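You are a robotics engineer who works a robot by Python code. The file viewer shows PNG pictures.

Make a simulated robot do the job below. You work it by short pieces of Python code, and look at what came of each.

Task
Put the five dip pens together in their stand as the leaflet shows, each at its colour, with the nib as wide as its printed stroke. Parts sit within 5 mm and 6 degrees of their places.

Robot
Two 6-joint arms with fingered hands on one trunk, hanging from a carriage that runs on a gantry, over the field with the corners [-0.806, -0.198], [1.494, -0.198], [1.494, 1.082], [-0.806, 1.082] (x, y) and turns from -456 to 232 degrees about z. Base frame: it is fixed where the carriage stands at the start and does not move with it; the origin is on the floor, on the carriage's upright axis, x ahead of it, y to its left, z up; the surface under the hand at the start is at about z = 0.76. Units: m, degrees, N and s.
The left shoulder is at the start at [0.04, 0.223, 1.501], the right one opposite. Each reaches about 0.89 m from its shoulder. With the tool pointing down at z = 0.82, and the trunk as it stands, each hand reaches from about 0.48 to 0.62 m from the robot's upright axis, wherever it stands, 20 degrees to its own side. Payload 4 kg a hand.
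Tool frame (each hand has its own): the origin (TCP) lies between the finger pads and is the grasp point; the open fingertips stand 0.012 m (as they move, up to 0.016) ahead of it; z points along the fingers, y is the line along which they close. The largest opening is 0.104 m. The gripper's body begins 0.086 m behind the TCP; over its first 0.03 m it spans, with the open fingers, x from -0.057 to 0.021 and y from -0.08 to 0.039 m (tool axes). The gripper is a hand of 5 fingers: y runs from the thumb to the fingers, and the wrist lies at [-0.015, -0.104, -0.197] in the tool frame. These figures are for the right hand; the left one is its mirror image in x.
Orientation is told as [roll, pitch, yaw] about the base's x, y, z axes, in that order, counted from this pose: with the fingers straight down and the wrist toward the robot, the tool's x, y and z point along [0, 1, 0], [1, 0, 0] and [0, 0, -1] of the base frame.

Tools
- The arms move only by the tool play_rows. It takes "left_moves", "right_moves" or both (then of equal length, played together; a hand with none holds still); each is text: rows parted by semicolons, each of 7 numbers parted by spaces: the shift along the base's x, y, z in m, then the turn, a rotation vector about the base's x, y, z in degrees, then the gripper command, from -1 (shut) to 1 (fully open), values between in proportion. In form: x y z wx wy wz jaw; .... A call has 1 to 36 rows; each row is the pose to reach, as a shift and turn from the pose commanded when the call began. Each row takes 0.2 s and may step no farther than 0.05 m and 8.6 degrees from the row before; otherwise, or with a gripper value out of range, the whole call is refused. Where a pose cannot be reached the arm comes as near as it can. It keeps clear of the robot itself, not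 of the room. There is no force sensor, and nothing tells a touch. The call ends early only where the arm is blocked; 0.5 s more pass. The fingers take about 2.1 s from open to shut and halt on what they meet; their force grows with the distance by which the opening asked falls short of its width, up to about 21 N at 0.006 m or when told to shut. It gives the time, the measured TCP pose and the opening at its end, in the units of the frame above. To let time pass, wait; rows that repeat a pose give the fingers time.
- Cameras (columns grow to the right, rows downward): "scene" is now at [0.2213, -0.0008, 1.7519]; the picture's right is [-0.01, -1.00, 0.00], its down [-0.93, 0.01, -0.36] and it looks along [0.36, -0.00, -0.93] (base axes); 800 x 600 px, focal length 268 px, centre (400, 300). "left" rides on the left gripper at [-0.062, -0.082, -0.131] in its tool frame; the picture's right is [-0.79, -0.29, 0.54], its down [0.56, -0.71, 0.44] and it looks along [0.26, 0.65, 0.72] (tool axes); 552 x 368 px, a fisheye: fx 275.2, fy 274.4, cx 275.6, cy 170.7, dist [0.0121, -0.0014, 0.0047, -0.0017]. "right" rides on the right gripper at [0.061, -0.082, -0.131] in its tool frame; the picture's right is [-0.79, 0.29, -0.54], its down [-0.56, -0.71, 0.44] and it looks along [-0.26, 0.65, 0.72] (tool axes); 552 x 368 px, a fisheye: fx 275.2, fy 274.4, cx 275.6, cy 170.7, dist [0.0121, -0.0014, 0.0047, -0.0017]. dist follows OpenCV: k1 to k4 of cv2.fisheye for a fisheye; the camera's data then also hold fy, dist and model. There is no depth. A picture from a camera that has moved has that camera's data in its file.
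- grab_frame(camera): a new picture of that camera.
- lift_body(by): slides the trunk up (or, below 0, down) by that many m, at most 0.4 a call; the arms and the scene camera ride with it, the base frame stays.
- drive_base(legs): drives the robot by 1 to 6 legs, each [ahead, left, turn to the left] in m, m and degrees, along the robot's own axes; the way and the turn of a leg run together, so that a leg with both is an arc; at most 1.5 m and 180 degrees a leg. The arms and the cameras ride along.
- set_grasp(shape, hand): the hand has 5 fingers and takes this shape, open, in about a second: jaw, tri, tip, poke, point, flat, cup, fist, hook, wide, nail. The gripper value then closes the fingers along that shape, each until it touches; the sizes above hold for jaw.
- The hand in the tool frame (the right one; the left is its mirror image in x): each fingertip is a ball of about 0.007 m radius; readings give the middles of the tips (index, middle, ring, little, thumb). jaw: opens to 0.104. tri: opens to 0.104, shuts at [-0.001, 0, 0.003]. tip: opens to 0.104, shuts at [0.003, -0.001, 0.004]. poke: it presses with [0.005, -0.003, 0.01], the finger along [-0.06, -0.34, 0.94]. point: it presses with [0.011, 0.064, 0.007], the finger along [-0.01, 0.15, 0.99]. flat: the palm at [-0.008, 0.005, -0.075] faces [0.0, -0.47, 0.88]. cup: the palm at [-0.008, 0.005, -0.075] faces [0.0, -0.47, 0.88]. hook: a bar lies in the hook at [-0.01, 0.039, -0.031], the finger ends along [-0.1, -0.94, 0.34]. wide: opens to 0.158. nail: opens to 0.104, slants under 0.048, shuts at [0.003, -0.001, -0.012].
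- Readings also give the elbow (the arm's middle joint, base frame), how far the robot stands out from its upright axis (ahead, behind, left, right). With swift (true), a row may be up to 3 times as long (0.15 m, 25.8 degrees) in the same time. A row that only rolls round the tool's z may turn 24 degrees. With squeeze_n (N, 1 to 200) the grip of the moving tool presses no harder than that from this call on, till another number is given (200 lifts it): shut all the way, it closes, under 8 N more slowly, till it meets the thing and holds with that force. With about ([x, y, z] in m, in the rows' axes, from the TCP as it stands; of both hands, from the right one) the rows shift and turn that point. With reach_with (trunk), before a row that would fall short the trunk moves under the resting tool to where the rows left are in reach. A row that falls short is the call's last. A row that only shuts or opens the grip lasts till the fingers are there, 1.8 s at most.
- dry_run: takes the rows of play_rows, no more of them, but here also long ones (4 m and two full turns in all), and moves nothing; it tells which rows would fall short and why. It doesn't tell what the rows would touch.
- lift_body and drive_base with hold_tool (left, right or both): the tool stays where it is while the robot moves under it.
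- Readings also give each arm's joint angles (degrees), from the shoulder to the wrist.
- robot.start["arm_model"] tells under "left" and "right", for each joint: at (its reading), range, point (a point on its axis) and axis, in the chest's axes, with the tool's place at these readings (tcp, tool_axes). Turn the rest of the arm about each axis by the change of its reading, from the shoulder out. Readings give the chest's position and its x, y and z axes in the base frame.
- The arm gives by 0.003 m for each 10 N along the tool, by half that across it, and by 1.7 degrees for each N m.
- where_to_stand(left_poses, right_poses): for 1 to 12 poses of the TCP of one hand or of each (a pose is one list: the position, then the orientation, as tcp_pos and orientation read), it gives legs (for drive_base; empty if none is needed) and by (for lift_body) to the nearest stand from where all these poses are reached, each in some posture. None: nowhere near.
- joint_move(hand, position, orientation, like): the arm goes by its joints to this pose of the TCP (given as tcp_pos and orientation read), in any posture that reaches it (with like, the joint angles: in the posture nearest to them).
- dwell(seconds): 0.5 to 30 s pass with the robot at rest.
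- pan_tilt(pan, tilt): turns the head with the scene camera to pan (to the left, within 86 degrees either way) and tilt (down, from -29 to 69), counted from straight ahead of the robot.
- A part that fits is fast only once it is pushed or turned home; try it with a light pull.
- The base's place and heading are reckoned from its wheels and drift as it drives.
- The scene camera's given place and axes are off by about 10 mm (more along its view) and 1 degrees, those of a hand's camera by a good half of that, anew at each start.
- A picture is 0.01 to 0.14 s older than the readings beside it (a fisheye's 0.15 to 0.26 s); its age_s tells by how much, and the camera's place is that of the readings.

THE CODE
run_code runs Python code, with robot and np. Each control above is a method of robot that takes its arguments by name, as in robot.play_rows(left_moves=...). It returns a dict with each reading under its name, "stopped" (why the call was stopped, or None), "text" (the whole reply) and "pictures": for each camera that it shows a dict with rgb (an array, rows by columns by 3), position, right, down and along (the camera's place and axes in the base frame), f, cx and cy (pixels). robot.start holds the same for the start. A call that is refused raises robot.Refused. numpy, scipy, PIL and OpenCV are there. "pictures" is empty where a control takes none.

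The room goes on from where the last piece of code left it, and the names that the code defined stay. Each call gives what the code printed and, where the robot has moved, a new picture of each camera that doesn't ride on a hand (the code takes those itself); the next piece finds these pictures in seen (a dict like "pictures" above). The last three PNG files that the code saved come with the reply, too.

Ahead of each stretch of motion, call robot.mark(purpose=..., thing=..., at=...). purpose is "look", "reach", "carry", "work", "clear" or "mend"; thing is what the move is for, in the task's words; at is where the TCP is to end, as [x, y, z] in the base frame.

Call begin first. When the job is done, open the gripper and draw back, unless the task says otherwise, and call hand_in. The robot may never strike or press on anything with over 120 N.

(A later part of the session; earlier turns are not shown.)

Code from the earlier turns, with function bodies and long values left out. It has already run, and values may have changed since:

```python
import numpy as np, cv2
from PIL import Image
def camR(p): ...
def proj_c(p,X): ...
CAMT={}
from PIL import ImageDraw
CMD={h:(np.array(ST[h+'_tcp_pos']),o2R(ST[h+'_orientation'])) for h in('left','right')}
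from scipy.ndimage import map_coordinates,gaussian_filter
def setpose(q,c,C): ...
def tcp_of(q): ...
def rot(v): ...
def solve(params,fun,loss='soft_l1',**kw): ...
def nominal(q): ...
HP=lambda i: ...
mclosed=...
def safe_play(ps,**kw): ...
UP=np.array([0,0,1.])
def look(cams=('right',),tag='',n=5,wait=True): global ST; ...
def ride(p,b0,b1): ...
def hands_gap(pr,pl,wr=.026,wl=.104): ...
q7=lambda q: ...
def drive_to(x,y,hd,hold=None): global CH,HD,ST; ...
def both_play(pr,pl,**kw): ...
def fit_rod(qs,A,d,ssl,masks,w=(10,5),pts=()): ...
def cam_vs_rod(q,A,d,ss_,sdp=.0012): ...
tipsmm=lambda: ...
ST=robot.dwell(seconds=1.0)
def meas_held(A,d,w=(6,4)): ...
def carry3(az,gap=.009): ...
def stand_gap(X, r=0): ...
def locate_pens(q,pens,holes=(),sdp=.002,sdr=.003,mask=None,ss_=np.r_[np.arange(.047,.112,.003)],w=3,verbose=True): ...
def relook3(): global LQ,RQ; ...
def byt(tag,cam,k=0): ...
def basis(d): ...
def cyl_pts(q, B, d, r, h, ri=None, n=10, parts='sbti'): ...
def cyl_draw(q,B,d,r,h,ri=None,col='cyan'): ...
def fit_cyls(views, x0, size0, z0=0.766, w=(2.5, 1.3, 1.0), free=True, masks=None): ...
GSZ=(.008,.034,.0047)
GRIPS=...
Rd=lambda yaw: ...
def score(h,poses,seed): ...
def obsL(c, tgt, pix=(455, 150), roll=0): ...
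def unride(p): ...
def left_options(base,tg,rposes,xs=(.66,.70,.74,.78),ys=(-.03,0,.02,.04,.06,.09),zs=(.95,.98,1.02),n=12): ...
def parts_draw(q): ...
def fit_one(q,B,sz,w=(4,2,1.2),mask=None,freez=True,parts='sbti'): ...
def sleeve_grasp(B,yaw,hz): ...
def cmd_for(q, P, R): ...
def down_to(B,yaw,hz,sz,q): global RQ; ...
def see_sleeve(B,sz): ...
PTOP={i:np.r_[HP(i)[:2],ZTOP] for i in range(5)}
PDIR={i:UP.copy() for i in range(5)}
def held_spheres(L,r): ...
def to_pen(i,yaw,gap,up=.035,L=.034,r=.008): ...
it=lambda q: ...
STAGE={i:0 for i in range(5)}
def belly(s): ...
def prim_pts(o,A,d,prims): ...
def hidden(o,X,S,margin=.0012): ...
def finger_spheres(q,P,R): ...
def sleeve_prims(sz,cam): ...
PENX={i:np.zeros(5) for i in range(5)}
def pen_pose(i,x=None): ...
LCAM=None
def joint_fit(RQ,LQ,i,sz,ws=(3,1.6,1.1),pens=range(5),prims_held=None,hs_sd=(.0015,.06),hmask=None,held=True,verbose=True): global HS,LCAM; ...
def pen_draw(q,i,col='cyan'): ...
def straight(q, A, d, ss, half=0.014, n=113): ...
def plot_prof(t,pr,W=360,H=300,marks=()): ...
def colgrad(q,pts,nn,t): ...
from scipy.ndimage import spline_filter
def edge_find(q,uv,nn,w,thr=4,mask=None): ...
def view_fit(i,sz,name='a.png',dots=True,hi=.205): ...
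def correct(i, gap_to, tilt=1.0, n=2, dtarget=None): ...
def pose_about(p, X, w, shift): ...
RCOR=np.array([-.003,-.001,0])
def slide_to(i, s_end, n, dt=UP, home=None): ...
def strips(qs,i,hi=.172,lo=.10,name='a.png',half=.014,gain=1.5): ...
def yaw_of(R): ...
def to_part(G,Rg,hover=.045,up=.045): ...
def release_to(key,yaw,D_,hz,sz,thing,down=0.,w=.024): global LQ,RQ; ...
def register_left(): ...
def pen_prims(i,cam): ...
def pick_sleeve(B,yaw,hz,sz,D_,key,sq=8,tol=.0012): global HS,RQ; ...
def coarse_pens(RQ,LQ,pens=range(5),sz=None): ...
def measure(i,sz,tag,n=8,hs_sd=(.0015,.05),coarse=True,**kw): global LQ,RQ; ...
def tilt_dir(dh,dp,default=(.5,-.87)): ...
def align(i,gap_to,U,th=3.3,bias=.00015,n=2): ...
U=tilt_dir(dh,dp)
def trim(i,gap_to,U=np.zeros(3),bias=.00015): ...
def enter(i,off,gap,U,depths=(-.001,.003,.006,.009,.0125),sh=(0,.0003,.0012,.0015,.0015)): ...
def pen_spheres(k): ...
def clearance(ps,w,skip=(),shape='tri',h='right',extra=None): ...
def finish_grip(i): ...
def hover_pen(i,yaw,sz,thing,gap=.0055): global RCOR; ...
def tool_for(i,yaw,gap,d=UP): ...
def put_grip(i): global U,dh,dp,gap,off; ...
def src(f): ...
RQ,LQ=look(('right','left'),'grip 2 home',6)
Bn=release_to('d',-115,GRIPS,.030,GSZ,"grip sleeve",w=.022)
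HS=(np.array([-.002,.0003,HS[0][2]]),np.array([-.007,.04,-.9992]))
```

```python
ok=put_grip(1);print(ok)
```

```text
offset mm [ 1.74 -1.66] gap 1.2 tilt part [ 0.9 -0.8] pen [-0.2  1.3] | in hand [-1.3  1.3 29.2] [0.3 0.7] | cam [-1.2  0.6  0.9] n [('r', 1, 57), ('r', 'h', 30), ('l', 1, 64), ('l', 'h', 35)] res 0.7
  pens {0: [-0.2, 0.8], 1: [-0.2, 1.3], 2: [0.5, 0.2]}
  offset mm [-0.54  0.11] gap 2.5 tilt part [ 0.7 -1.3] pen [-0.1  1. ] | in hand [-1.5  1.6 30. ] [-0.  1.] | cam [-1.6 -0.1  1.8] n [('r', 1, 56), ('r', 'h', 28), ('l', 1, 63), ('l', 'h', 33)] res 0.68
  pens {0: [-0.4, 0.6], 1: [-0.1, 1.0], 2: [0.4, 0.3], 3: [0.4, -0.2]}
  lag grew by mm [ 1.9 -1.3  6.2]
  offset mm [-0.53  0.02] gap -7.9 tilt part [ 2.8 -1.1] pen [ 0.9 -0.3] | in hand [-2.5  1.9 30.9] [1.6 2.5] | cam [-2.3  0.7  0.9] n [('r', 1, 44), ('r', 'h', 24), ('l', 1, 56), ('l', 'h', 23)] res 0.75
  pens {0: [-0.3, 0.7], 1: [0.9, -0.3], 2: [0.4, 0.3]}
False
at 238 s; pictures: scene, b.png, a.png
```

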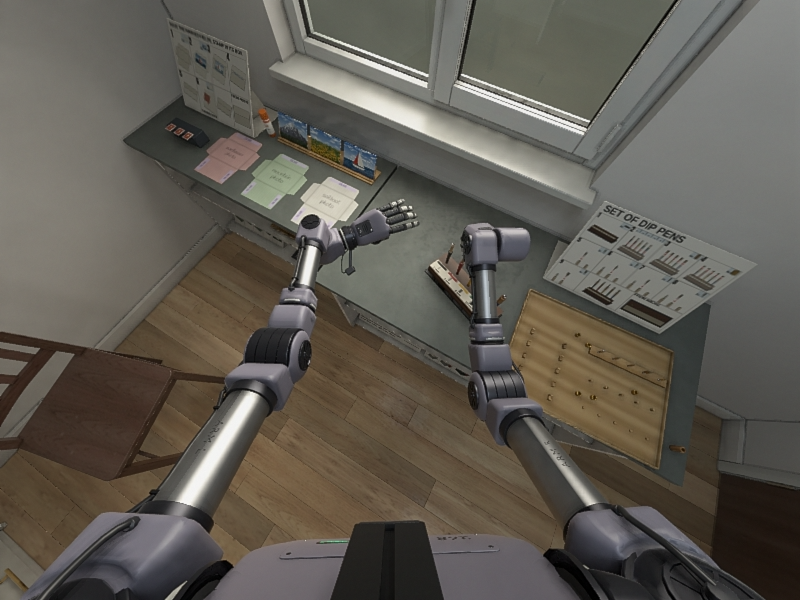

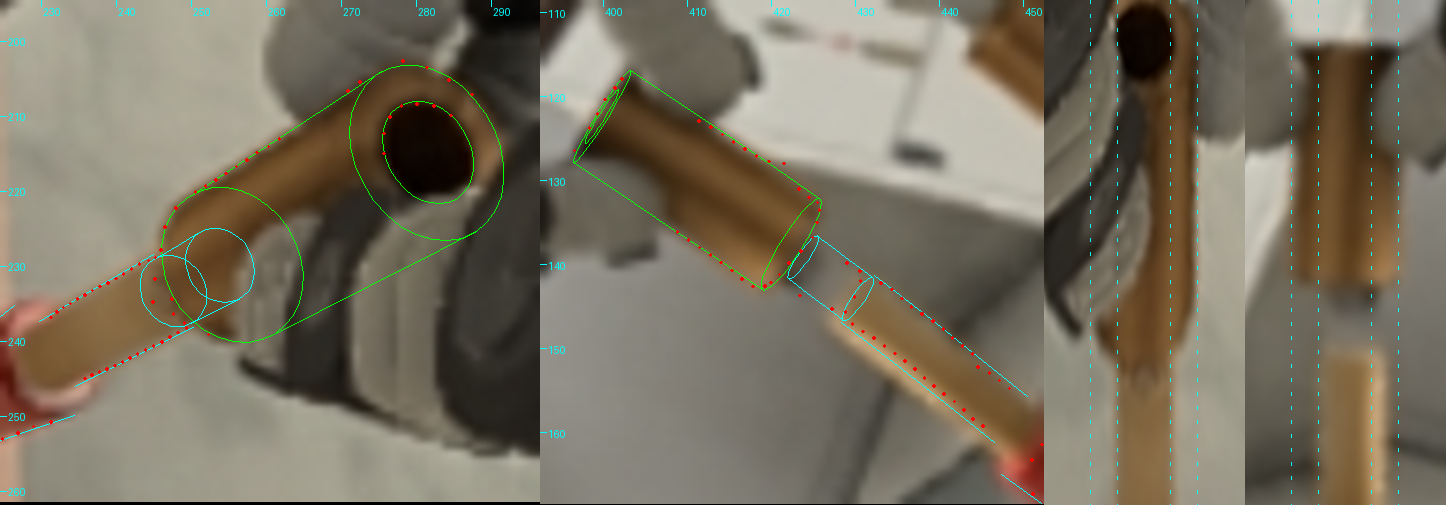

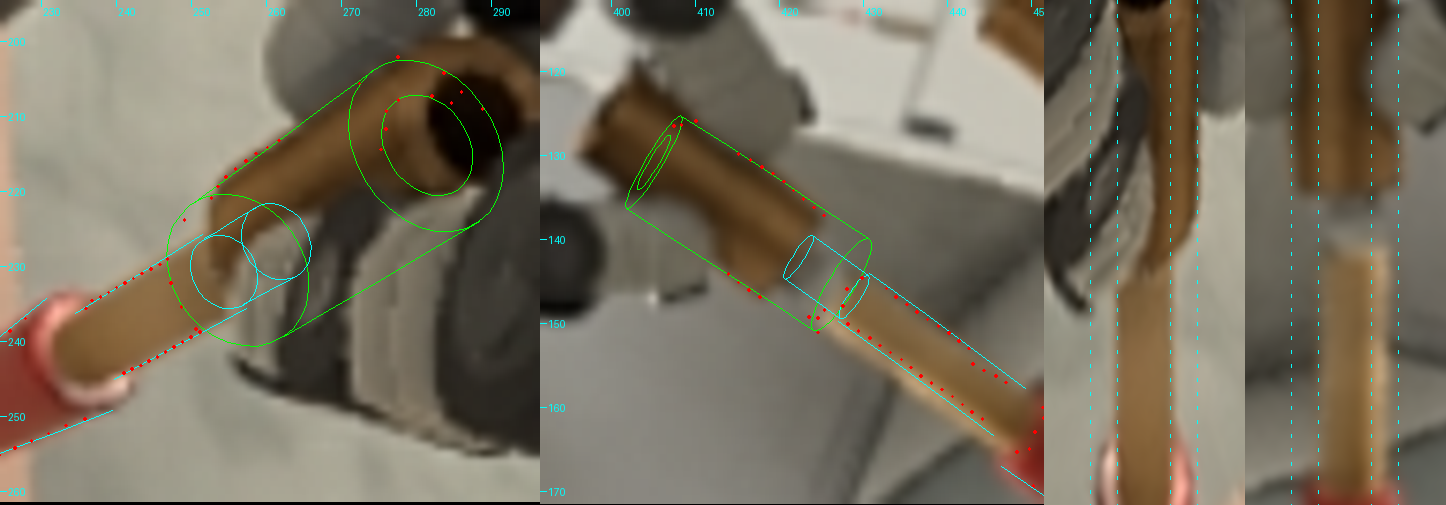

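```python
HS=(np.array([-.002,.0015,.022]),HS[1])
off,gap,dh,dp=measure(1,GSZ,None,hs_sd=(.002,.05));view_fit(1,GSZ,hi=.205)
strips([RQ,LQ],1,hi=.20,lo=.11,name='b.png')
print(tipsmm(),ST['right_gripper_width'],np.array(ST['right_tcp_pos'])-CMD['right'][0])
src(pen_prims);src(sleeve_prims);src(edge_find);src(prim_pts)
```

```text
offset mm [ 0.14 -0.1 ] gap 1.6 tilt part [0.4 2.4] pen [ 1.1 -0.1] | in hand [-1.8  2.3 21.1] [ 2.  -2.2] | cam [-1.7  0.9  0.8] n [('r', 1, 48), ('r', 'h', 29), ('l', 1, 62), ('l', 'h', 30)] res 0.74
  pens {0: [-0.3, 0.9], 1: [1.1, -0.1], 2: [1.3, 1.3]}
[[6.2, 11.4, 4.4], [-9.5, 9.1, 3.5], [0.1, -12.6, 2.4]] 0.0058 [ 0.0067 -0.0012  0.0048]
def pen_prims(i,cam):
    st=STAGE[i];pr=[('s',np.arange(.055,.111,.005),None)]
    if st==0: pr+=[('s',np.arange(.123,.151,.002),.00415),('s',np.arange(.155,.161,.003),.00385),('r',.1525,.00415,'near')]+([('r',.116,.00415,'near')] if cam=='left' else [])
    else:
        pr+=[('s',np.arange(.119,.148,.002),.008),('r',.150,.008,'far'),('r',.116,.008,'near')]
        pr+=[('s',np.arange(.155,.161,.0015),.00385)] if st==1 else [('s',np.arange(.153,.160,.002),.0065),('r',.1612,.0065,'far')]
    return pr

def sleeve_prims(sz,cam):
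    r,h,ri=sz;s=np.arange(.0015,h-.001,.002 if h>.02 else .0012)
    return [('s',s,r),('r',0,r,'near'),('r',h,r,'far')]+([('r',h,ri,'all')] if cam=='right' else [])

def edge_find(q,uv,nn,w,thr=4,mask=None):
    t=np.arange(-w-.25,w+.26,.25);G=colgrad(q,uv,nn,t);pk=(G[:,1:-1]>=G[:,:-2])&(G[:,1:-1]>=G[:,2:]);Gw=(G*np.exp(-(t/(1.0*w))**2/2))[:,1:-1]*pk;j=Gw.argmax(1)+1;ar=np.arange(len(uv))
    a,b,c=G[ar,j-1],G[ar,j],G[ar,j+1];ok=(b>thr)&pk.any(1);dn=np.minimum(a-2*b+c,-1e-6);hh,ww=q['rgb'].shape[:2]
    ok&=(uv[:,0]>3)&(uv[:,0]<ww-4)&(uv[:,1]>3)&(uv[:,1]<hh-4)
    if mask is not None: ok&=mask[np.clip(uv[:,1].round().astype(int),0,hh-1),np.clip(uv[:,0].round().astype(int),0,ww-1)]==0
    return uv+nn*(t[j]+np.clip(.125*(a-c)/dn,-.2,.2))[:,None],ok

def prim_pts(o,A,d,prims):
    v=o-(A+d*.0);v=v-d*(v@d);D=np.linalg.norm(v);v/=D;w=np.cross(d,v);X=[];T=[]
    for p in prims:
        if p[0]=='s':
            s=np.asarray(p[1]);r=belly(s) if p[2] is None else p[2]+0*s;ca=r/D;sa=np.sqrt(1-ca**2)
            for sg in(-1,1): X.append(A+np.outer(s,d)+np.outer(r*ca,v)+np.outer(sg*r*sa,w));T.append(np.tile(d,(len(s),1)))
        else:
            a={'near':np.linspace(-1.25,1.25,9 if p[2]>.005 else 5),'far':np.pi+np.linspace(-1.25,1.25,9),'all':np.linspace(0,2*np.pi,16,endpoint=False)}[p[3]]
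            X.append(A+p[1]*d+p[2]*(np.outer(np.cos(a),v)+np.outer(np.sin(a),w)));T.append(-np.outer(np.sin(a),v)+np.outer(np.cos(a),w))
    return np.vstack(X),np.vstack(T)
at 238 s; pictures: a.png, b.png
```

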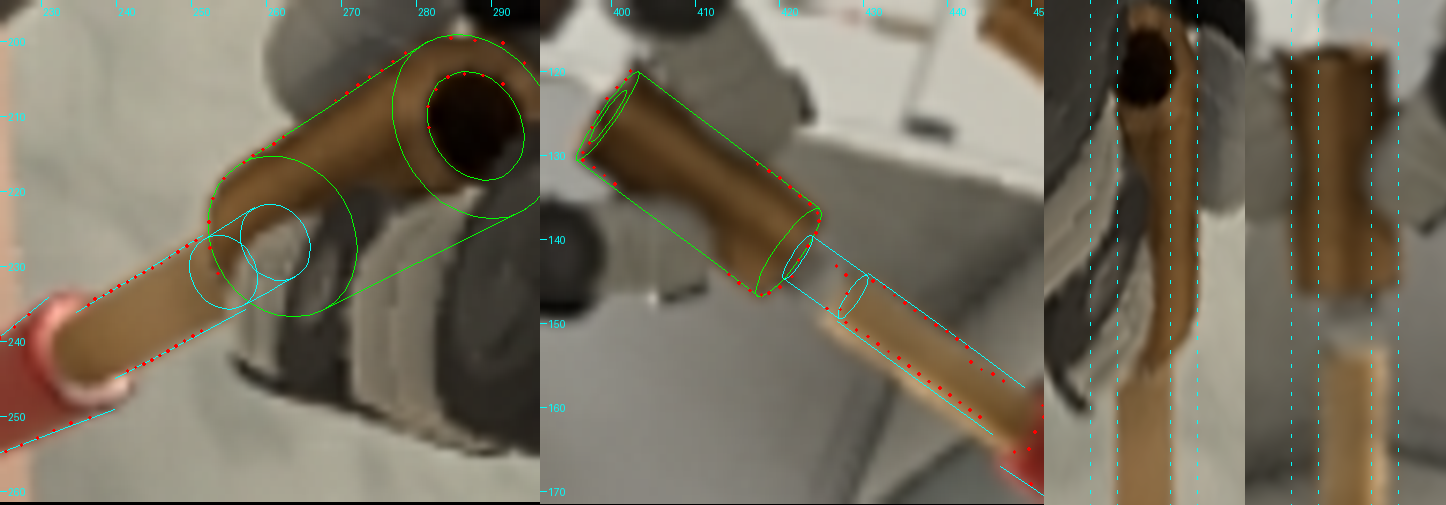

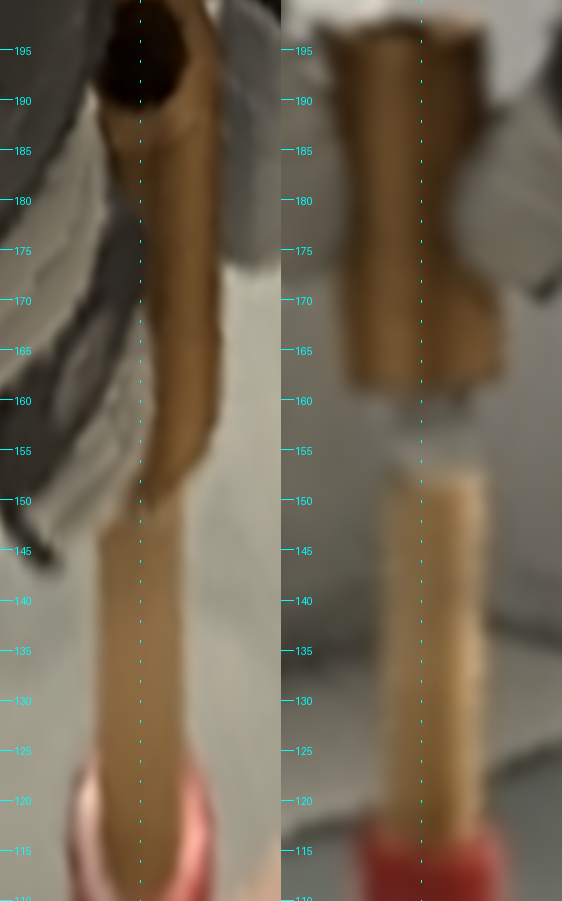

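```python
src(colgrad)
def profs(q,i,bands,half=.014):
    A,dp=pen_pose(i);W=1000;Hh=240;im=Image.new('RGB',(W,Hh*len(bands)),'white');D_=ImageDraw.Draw(im)
    for b,(lo,hi) in enumerate(bands):
        t,S_=straight(q,A,dp,np.arange(lo,hi,.0003),half=half,n=281);p=S_.mean(0);x=(t+half)/(2*half)*W;y0=Hh*(b+1)-5
        for m in range(-13,14): xx=(m*.001+half)/(2*half)*W;D_.line([xx,Hh*b,xx,y0],fill=(225,225,225) if m else (150,150,150));D_.text((xx+1,Hh*b),str(m),fill='black')
        for c,col in enumerate(('red','green','blue')): D_.line(list(zip(x,y0-p[:,c]*1.3)),fill=col)
        ch=(p[:,0]-p[:,2]);D_.line(list(zip(x,y0-ch*2)),fill='black');D_.line(list(zip(x,y0-ch/p.sum(1)*500)),fill='orange')
    return im
profs(LQ,1,[(.128,.14),(.141,.150),(.163,.168)]).save('a.png')
```

```text
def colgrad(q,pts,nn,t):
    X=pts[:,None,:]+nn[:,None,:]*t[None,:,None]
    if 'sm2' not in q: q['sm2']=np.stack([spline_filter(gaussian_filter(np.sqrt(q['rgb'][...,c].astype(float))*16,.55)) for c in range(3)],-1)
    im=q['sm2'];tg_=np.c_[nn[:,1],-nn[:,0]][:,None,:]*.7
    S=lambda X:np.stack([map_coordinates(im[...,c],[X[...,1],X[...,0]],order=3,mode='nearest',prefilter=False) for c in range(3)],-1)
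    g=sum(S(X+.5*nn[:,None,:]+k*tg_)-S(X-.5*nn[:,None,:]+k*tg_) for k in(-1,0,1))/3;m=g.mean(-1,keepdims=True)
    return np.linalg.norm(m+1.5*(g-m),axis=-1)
at 238 s; pictures: a.png
```

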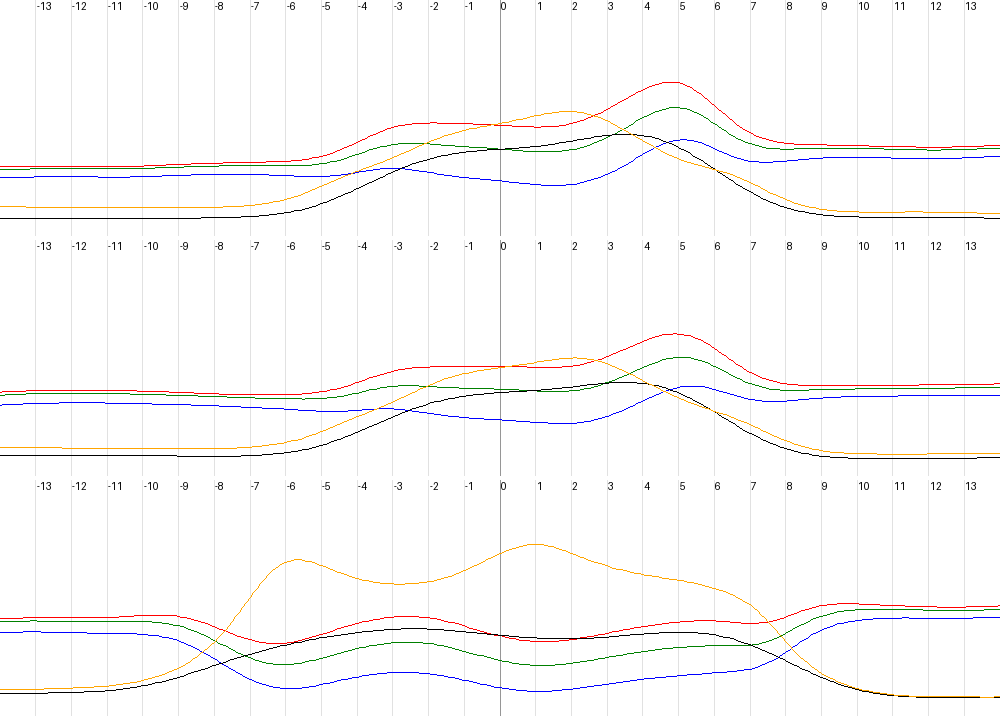

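```python
def chromagrad(q,pts,nn,t):
    X=pts[:,None,:]+nn[:,None,:]*t[None,:,None]
    if 'ch' not in q: r=q['rgb'].astype(float);q['ch']=spline_filter(gaussian_filter(r[...,0]-r[...,2],.55))
    tg_=np.c_[nn[:,1],-nn[:,0]][:,None,:]*.7;S=lambda X:map_coordinates(q['ch'],[X[...,1],X[...,0]],order=3,mode='nearest',prefilter=False)
    return np.abs(sum(S(X+.5*nn[:,None,:]+k*tg_)-S(X-.5*nn[:,None,:]+k*tg_) for k in(-1,0,1))/3)
def edge_find(q,uv,nn,w,thr=4,mask=None,chroma=None):
    t=np.arange(-w-.25,w+.26,.25);G=colgrad(q,uv,nn,t)
    if chroma is not None and chroma.any(): G[chroma]=chromagrad(q,uv[chroma],nn[chroma],t)
    pk=(G[:,1:-1]>=G[:,:-2])&(G[:,1:-1]>=G[:,2:]);Gw=(G*np.exp(-(t/(1.0*w))**2/2))[:,1:-1]*pk;j=Gw.argmax(1)+1;ar=np.arange(len(uv))
    a,b,c=G[ar,j-1],G[ar,j],G[ar,j+1];ok=(b>thr)&pk.any(1);dn=np.minimum(a-2*b+c,-1e-6);hh,ww=q['rgb'].shape[:2]
    ok&=(uv[:,0]>3)&(uv[:,0]<ww-4)&(uv[:,1]>3)&(uv[:,1]<hh-4)
    if mask is not None: ok&=mask[np.clip(uv[:,1].round().astype(int),0,hh-1),np.clip(uv[:,0].round().astype(int),0,ww-1)]==0
    return uv+nn*(t[j]+np.clip(.125*(a-c)/dn,-.2,.2))[:,None],ok
def joint_fit(RQ,LQ,i,sz,ws=(3,1.6,1.1),pens=range(5),prims_held=None,hs_sd=(.0015,.06),hmask=None,held=True,verbose=True):
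    global HS,LCAM
    P0,R0_=tcp_of(RQ);nominal(RQ);nominal(LQ);cL0,CL0=(LQ['position'].copy(),camR(LQ)) if LCAM is None else LCAM;H0_=HS;b1,b2=basis(H0_[1]);prims_held=prims_held or (lambda cam:sleeve_prims(sz,cam))
    def cams(P):
        R=rot(P['r'][3:])@R0_;T=P0+P['r'][:3];return {'right':(T+R@CAMT['right'][0],R@CAMT['right'][1]),'left':(cL0+P['l'][:3],rot(P['l'][3:])@CL0)},(T,R)
    def heldt(P): d=H0_[1]+P['h'][3]*b1+P['h'][4]*b2;return H0_[0]+P['h'][:3],d/np.linalg.norm(d)
    def objs(P,T):
        o={k:pen_pose(k,P['p%d'%k]) for k in pens}
        if held: a,d=heldt(P);o['h']=(T[0]+T[1]@a,T[1]@d)
        return o
    P={'r':np.r_[RCOR,0,0,0],'l':np.zeros(6),'h':np.zeros(5),**{'p%d'%k:PENX[k].copy() for k in pens}};QQ={'right':RQ,'left':LQ}
    for ww in ws:
        C_,T=cams(P);O=objs(P,T);FS=finger_spheres(RQ,*T);obs=[]
        HSp=np.array([np.r_[O['h'][0]+s*O['h'][1],sz[0]] for s in np.linspace(sz[0]*.5,sz[1],6)]) if held else np.zeros((0,4))
        for cam,q in QQ.items():
            c,Cm=C_[cam]
            for k,(A,d) in O.items():
                pr=prims_held(cam) if k=='h' else pen_prims(k,cam);X,Tt=prim_pts(c,A,d,pr);uv=proj_c(q,(X-c)@Cm);tt=proj_c(q,(X+1e-4*Tt-c)@Cm)-uv;tt/=np.linalg.norm(tt,axis=1)[:,None];nn=np.c_[-tt[:,1],tt[:,0]]
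                s_=(X-A)@d;chroma=(s_>.12)&(s_<.152) if(k!='h' and cam=='left' and STAGE[k]==0) else None
                e,ok=edge_find(q,uv,nn,ww,thr=3,mask=(hmask if hmask is not None else mclosed) if (cam=='right' and k!='h') else None,chroma=chroma)
                ok&=~hidden(c,X,FS if k=='h' else np.vstack([FS,HSp]))
                if ok.any(): obs.append((cam,k,pr,e[ok],nn[ok],ok))
        def f(P):
            C_,T=cams(P);O=objs(P,T);r=[]
            for cam,k,pr,e,nn,ok in obs:
                c,Cm=C_[cam];X=prim_pts(c,*O[k],pr)[0][ok];r.append(((proj_c(QQ[cam],(X-c)@Cm)-e)*nn).sum(1)/.3)
            r+=[P['r'][:3]/.002,P['r'][3:]/.003,P['l'][:3]/(.002 if LCAM is None else .0006),P['l'][3:]/(.004 if LCAM is None else .0015),P['h'][:3]/hs_sd[0],P['h'][3:]/hs_sd[1]]+[P['p%d'%k]/[.0005,.0005,.03,.03,.0003] for k in pens]
            return np.concatenate(r)
        P,sd,s=solve(P,f,loss='soft_l1')
    C_,T=cams(P);O=objs(P,T)
    for cam,q in QQ.items(): setpose(q,*C_[cam]);q['obs']=np.vstack([e for c,k,pr,e,nn,ok in obs if c==cam and k in(i,'h')]+[np.zeros((0,2))])
    RQ['T']=T;LCAM=C_['left']
    for k in pens: PENX[k]=P['p%d'%k];A,d=O[k];PTOP[k]=A+.161*d;PDIR[k]=d
    if not held: return
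    HS=heldt(P);B,d=O['h'];dp=PDIR[i];v=B-PTOP[i];gap=v@dp;off=v-gap*dp
    if verbose: print('  offset mm',(off[:2]*1000).round(2),'gap',round(gap*1000,1),'tilt part',np.degrees(d[:2]).round(1),'pen',np.degrees(dp[:2]).round(1),'| in hand',(HS[0]*1000).round(1),np.degrees(HS[1][:2]).round(1),'| cam',(P['r'][:3]*1000).round(1),'n',[(c[0],k,len(e)) for c,k,pr,e,nn,ok in obs if k in(i,'h')],'res',np.median(np.abs(s.fun)).round(2))
    return off,gap,d,dp
off,gap,dh,dp=measure(1,GSZ,None,hs_sd=(.002,.05),coarse=False);view_fit(1,GSZ,hi=.205);print(U)
```

```text
offset mm [-0.12  2.09] gap 1.6 tilt part [0.1 3.2] pen [ 1.3 -1.5] | in hand [-1.7  2.3 20.8] [ 2.1 -2.6] | cam [-0.1  0.2  0.4] n [('r', 1, 45), ('r', 'h', 29), ('l', 1, 65), ('l', 'h', 31)] res 0.79
  pens {1: [1.3, -1.5], 2: [0.9, 0.8], 3: [0.5, -0.1], 4: [0.0, 0.2]}
[ 0.407  -0.9134 -0.    ]
at 238 s; pictures: a.png
```

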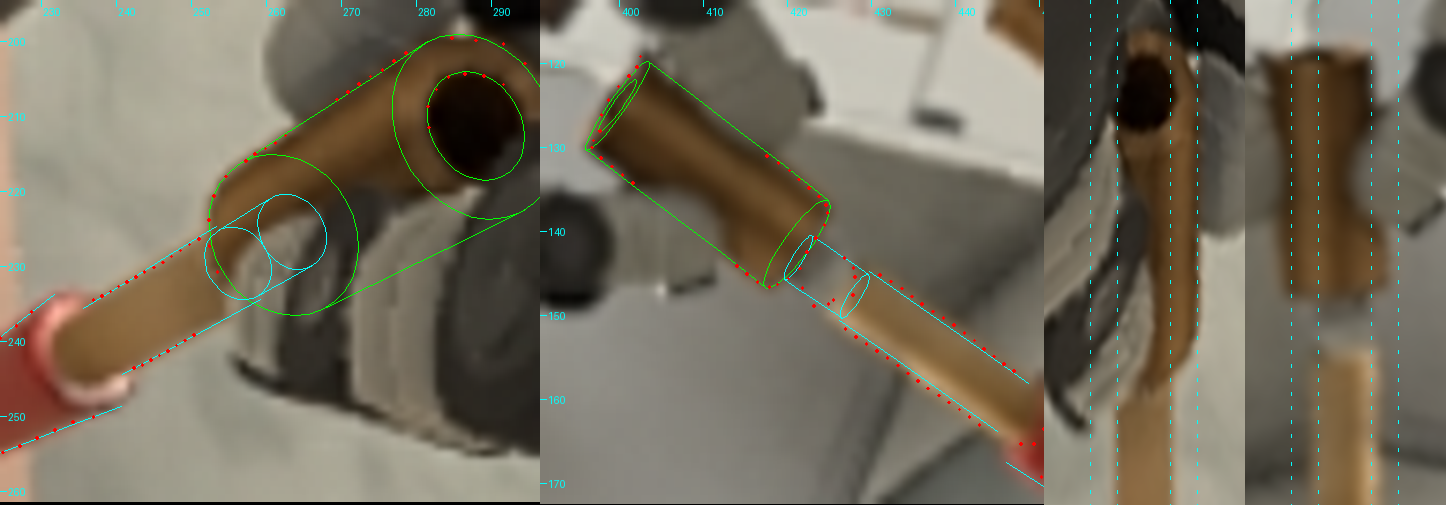

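```python
P0,Rc=CMD['right']
robot.mark(purpose="mend",thing="grip sleeve",at=list(np.array(ST['right_tcp_pos'])+[0,0,.003]))
safe_play([(P0+[0,0,.005],Rc),(P0+[0,0,.009],Rc)])
off,gap,dh,dp=measure(1,GSZ,'over 1',hs_sd=(.001,.04));view_fit(1,GSZ)
```

```text
right n 2 t 238.3 pos [0.517, -0.2071, 0.9531] err mm [ 6.5  1.5 -0.8] deg [-0.65 -0.15  0.3 ] w 0.0056 q [28.2, -3.2, 0.0, 77.8, 2.5, -70.1, -8.7] chest [0.3861, 0.4554, 1.388]
  offset mm [ 1.63 -0.56] gap 4.2 tilt part [0.5 1.9] pen [0.3 0.6] | in hand [-1.4  1.9 21.1] [ 1.5 -1.7] | cam [-1.9 -0.1 -0. ] n [('r', 1, 52), ('r', 'h', 29), ('l', 1, 64), ('l', 'h', 30)] res 0.71
  pens {0: [0.1, 0.4], 1: [0.3, 0.6], 2: [0.6, 0.6]}
at 239 s; pictures: scene, a.png
```

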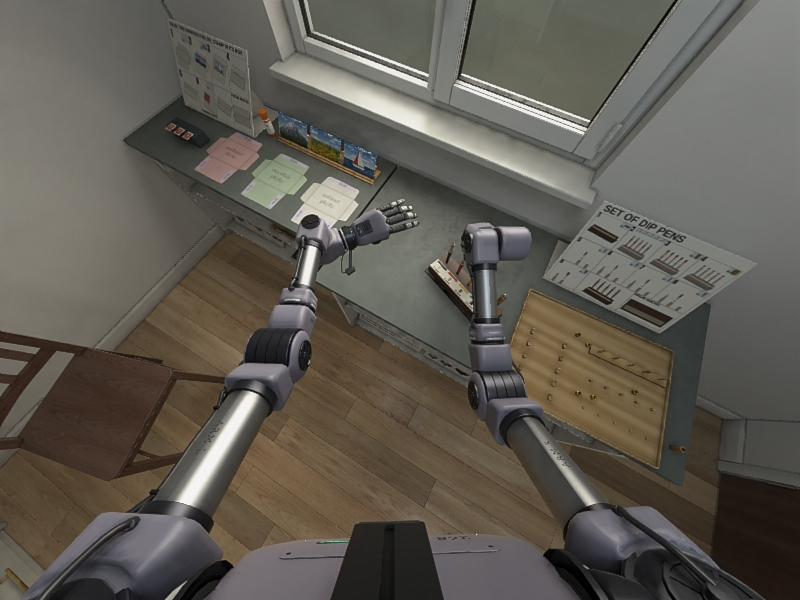

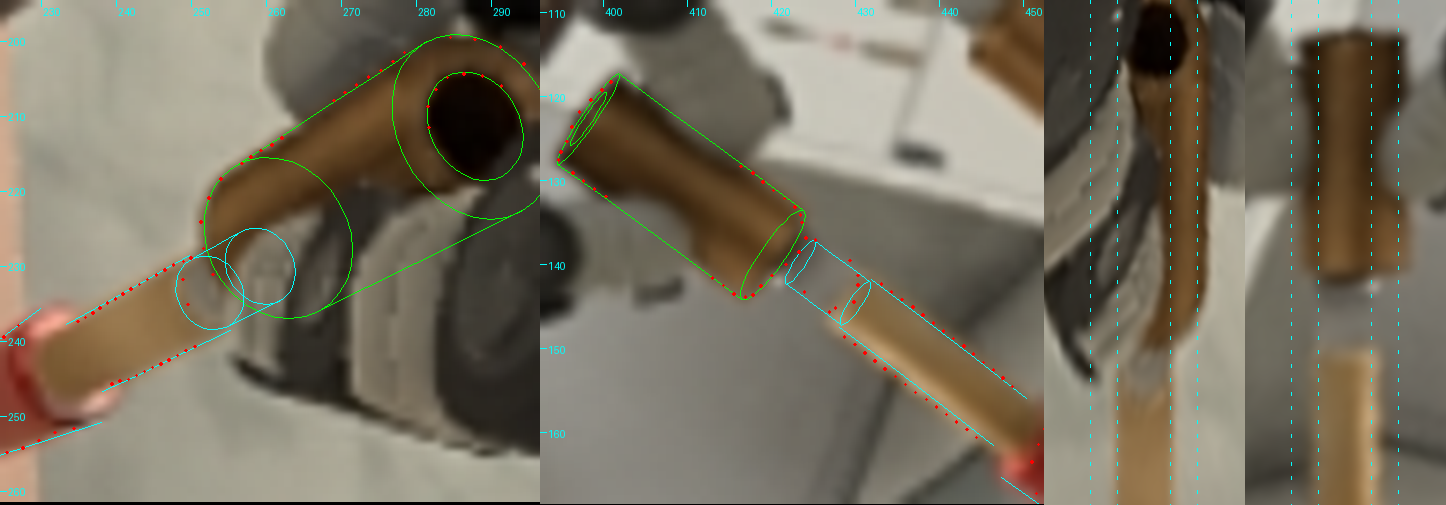

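```python
U=tilt_dir(dh,dp);print(U)
safe_play(align(1,.0032,U));off,gap,dh,dp=measure(1,GSZ,'over 1',hs_sd=(.0006,.02));view_fit(1,GSZ)
profs(LQ,1,[(.128,.14),(.141,.150),(.166,.171)]).save('b.png')
```

```text
[ 0.1451  0.9894 -0.    ]
right n 2 t 239.6 pos [0.5153, -0.2065, 0.9521] err mm [ 6.3  0.7 -0.6] deg [ 0.01 -0.18  0.1 ] w 0.0055 q [27.3, -3.7, 0.0, 78.8, 1.1, -69.1, -9.1] chest [0.3861, 0.4555, 1.3881]
  offset mm [0.52 0.55] gap 3.8 tilt part [0.5 2.3] pen [0.1 0.4] | in hand [-1.6  1.8 21.2] [ 0.6 -0.8] | cam [-1.3  0.5  0.9] n [('r', 1, 52), ('r', 'h', 29), ('l', 1, 66), ('l', 'h', 28)] res 0.68
  pens {0: [0.1, 0.3], 1: [0.1, 0.4], 2: [0.3, 0.3]}
at 240 s; pictures: scene, a.png, b.png
```

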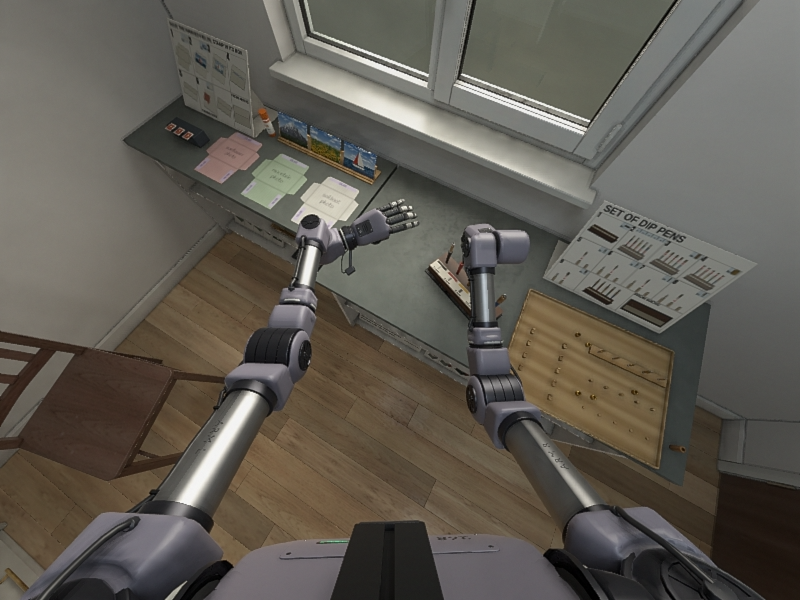

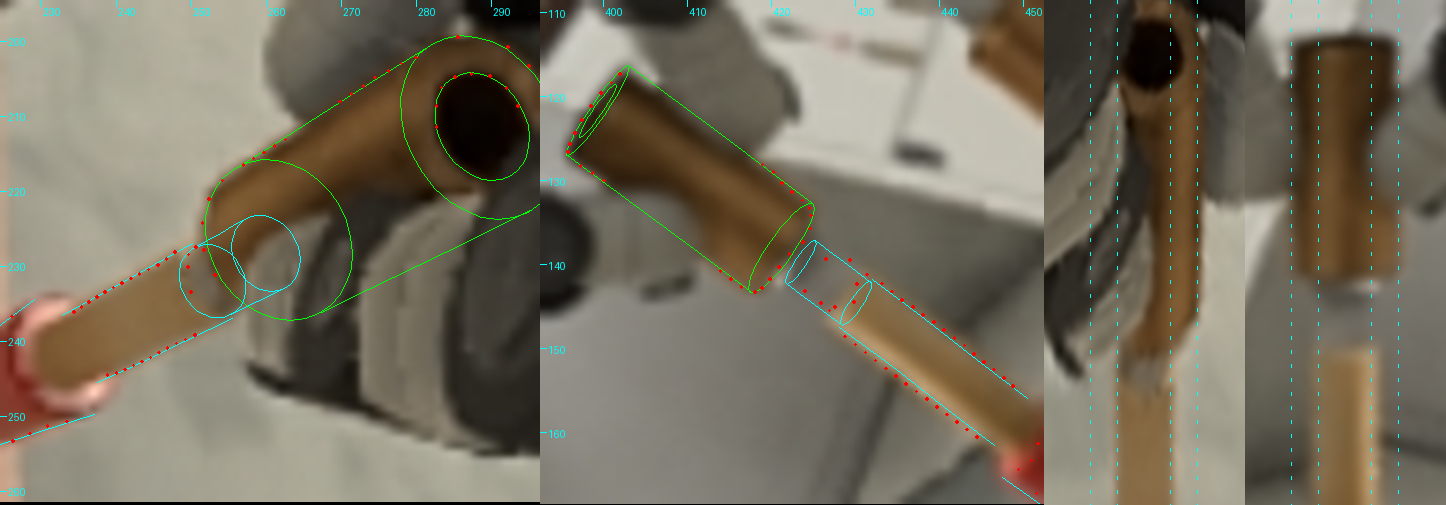

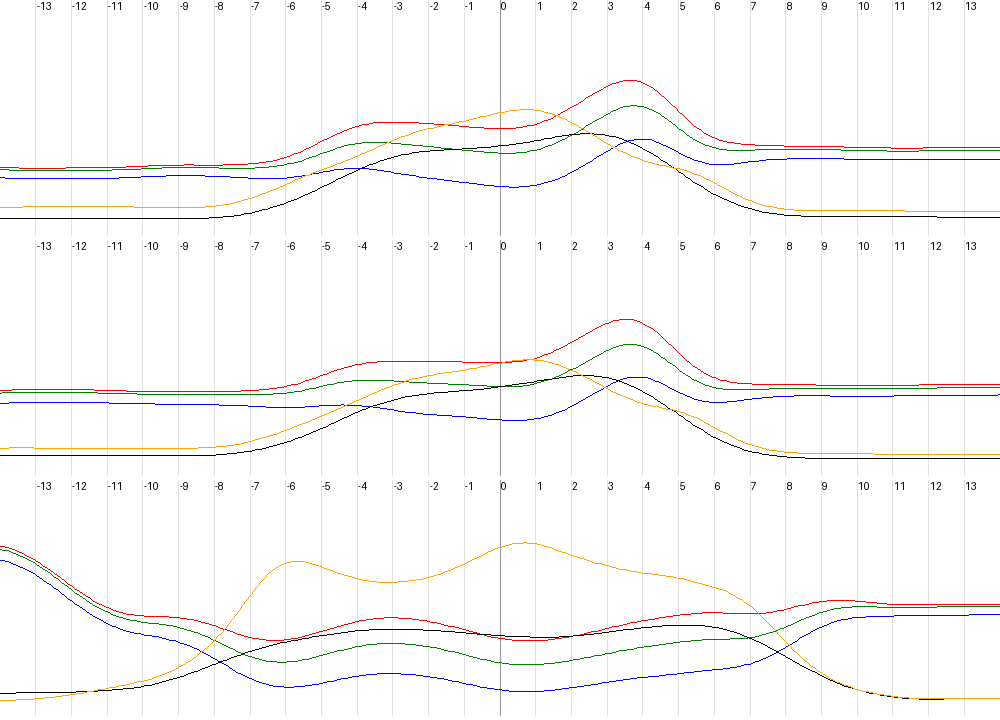

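```python
robot.mark(purpose="work",thing="grip sleeve",at=list(np.array(ST['right_tcp_pos'])-[0,0,.016]))
P0,Rc=CMD['right'];e0=np.array(ST['right_tcp_pos'])-P0;Pa=P0+[-.0005,-.0001,0]
safe_play([(Pa-[0,0,.002],Rc),(Pa-[0,0,.0055],Rc)],quiet=True);e1=np.array(ST['right_tcp_pos'])-CMD['right'][0];print('lag',((e1-e0)*1000).round(1))
if (e1-e0)[2]<.0012:
    safe_play([(Pa-[0,0,z]+U*s,Rc) for z,s in((.009,.0012),(.0125,.0017),(.0165,.0017))],quiet=True);e1=np.array(ST['right_tcp_pos'])-CMD['right'][0];print('lag',((e1-e0)*1000).round(1))
off,gap,dh,dp=measure(1,GSZ,'on 1',hs_sd=(.001,.03));view_fit(1,GSZ,hi=.19)
```

```text
lag [-0.   0.6  0.2]
lag [ 0.8 -1.3  4.3]
  offset mm [-0.39  0.71] gap -7.7 tilt part [-0.5  2.3] pen [0.6 0.1] | in hand [-1.5  2.3 21.2] [-0.3 -1.2] | cam [-2.2  0.4  1.2] n [('r', 1, 40), ('r', 'h', 29), ('l', 1, 56), ('l', 'h', 28)] res 0.65
  pens {0: [0.1, 0.6], 1: [0.6, 0.1], 2: [0.9, 0.9]}
at 242 s; pictures: scene, a.png
```

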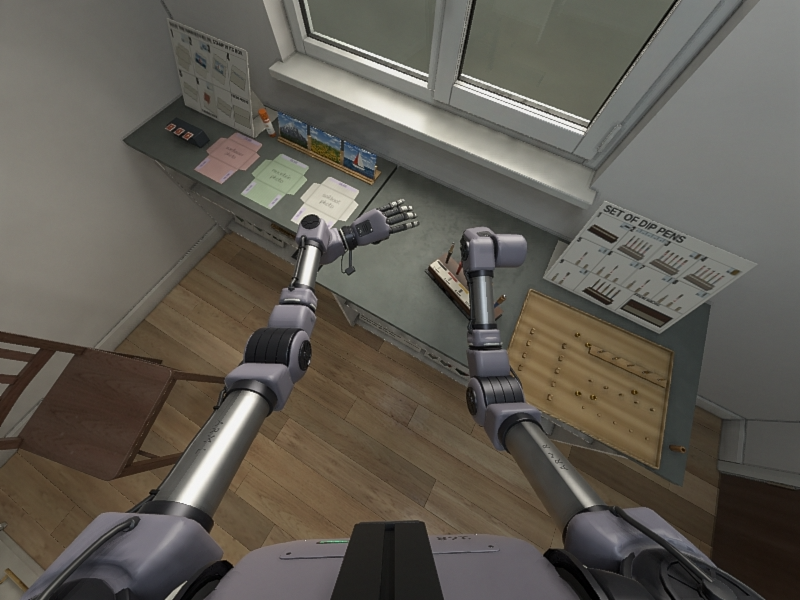

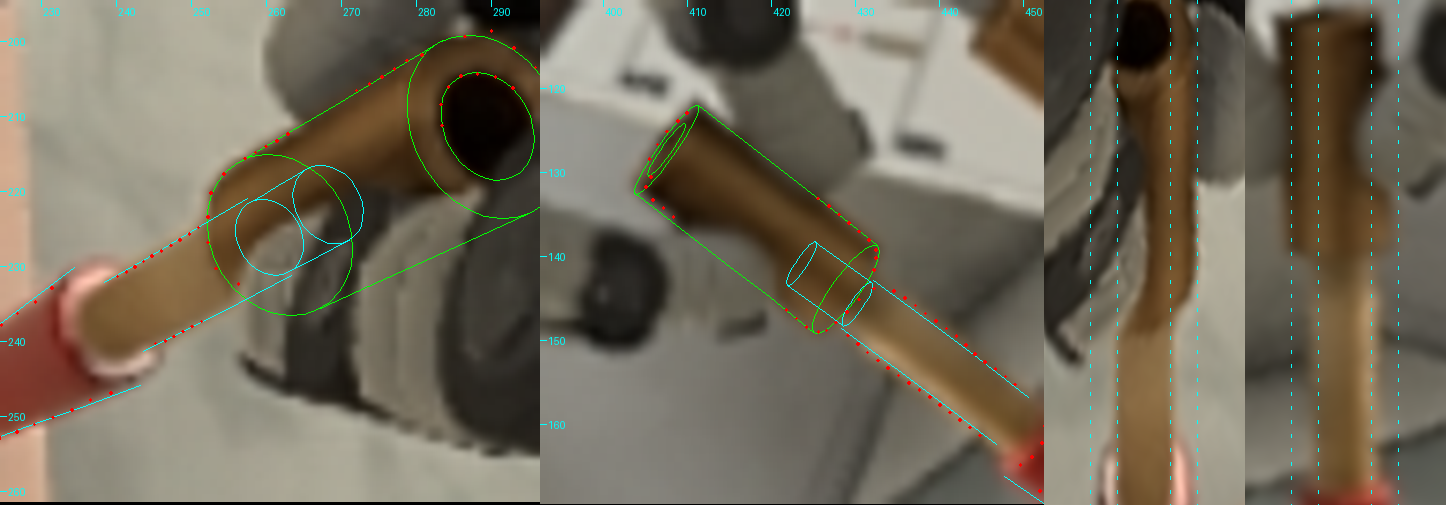

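```python
U=np.r_[off[:2]/np.linalg.norm(off[:2]),0];w=np.cross(UP,U)*np.radians(2.2);p0=CMD['right'];e0=np.array([.0063,.0007,-.0006])
ps=[pose_about(p0,PTOP[1],w*a,np.array([0,0,z])-U*s) for a,z,s in((.5,.0052,.0003),(1,.0052,.0005),(1,.0025,.0005),(1,0,.0005))]
robot.mark(purpose="mend",thing="grip sleeve",at=list(ps[-1][0]+e0))
safe_play(ps,quiet=True);print('lag',((np.array(ST['right_tcp_pos'])-CMD['right'][0]-e0)*1000).round(1))
off,gap,dh,dp=measure(1,GSZ,'on 1',hs_sd=(.001,.03));view_fit(1,GSZ,hi=.19)
```

```text
lag [-2.2 -0.2  1.5]
  offset mm [-0.08  0.58] gap -11.5 tilt part [-0.1  4.3] pen [-0.3  0.5] | in hand [-1.1  2.  21.3] [ 1.1 -0.5] | cam [-1.5  0.1  0.1] n [('r', 1, 36), ('r', 'h', 27), ('l', 1, 52), ('l', 'h', 30)] res 0.61
  pens {0: [0.0, 0.3], 1: [-0.3, 0.5], 2: [0.3, 0.3]}
at 244 s; pictures: scene, a.png
```

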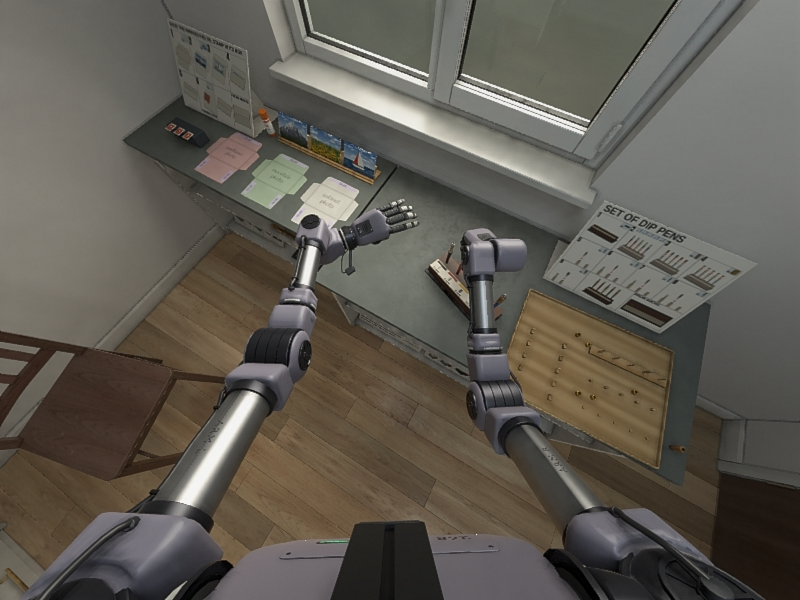

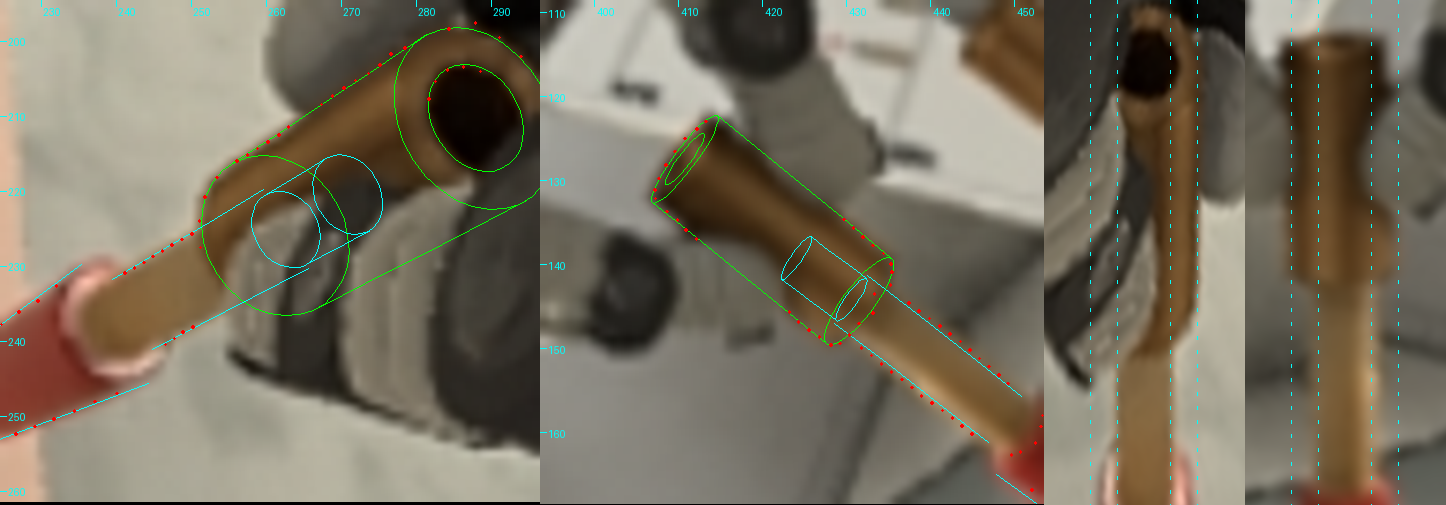

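```python
robot.mark(purpose="work",thing="grip sleeve",at=list(HP(1)+[0,0,.076+.021]))
ps=slide_to(1,.1175,(.12,.35,.65,.9,1));print('neighbours',clearance(ps,.009,skip=(1,)),clearance(ps[-1:],.022,skip=(1,)));assert clearance(ps[-1:],.022,skip=(1,))[0]>2
safe_play(ps);STAGE[1]=1;PENX[1]=np.zeros(5);PTOP[1]=HP(1)+[0,0,.121];PDIR[1]=UP.copy()
RQ,LQ=look(('right','left'),'grip 1 home',6);nominal(RQ);register_left()
strips([RQ,LQ],1,hi=.175,lo=.10,name='a.png')
G,Rg=sleeve_grasp(GRIPS['e'],-172,.030);print(G)
ps=to_part(G,Rg)
```

```text
neighbours [25. 24. 19. 16. 15.] [12.]
right n 5 t 245.4 pos [0.5131, -0.2079, 0.9043] err mm [ 3.4  1.8 -0.1] deg [-0.15 -0.55  0.22] w 0.0053 q [27.3, -2.2, 0.0, 70.6, 4.8, -62.0, -9.3] chest [0.3862, 0.4555, 1.3881]
[-0.2845 -0.0378  0.7915]
[  3.   9.   9.  10.  19.  22.  57.  93. 133. 176. 198. 216. 238. 265. 295. 329. 366. 406. 448. 482. 502. 511.]
n 19 pens 10.0 left hand 205 margin -5.0 sv 0.0 maxdq 19.0 end [-35.  58.  58.  31. -46. 112.]
at 246 s; pictures: scene, a.png
```

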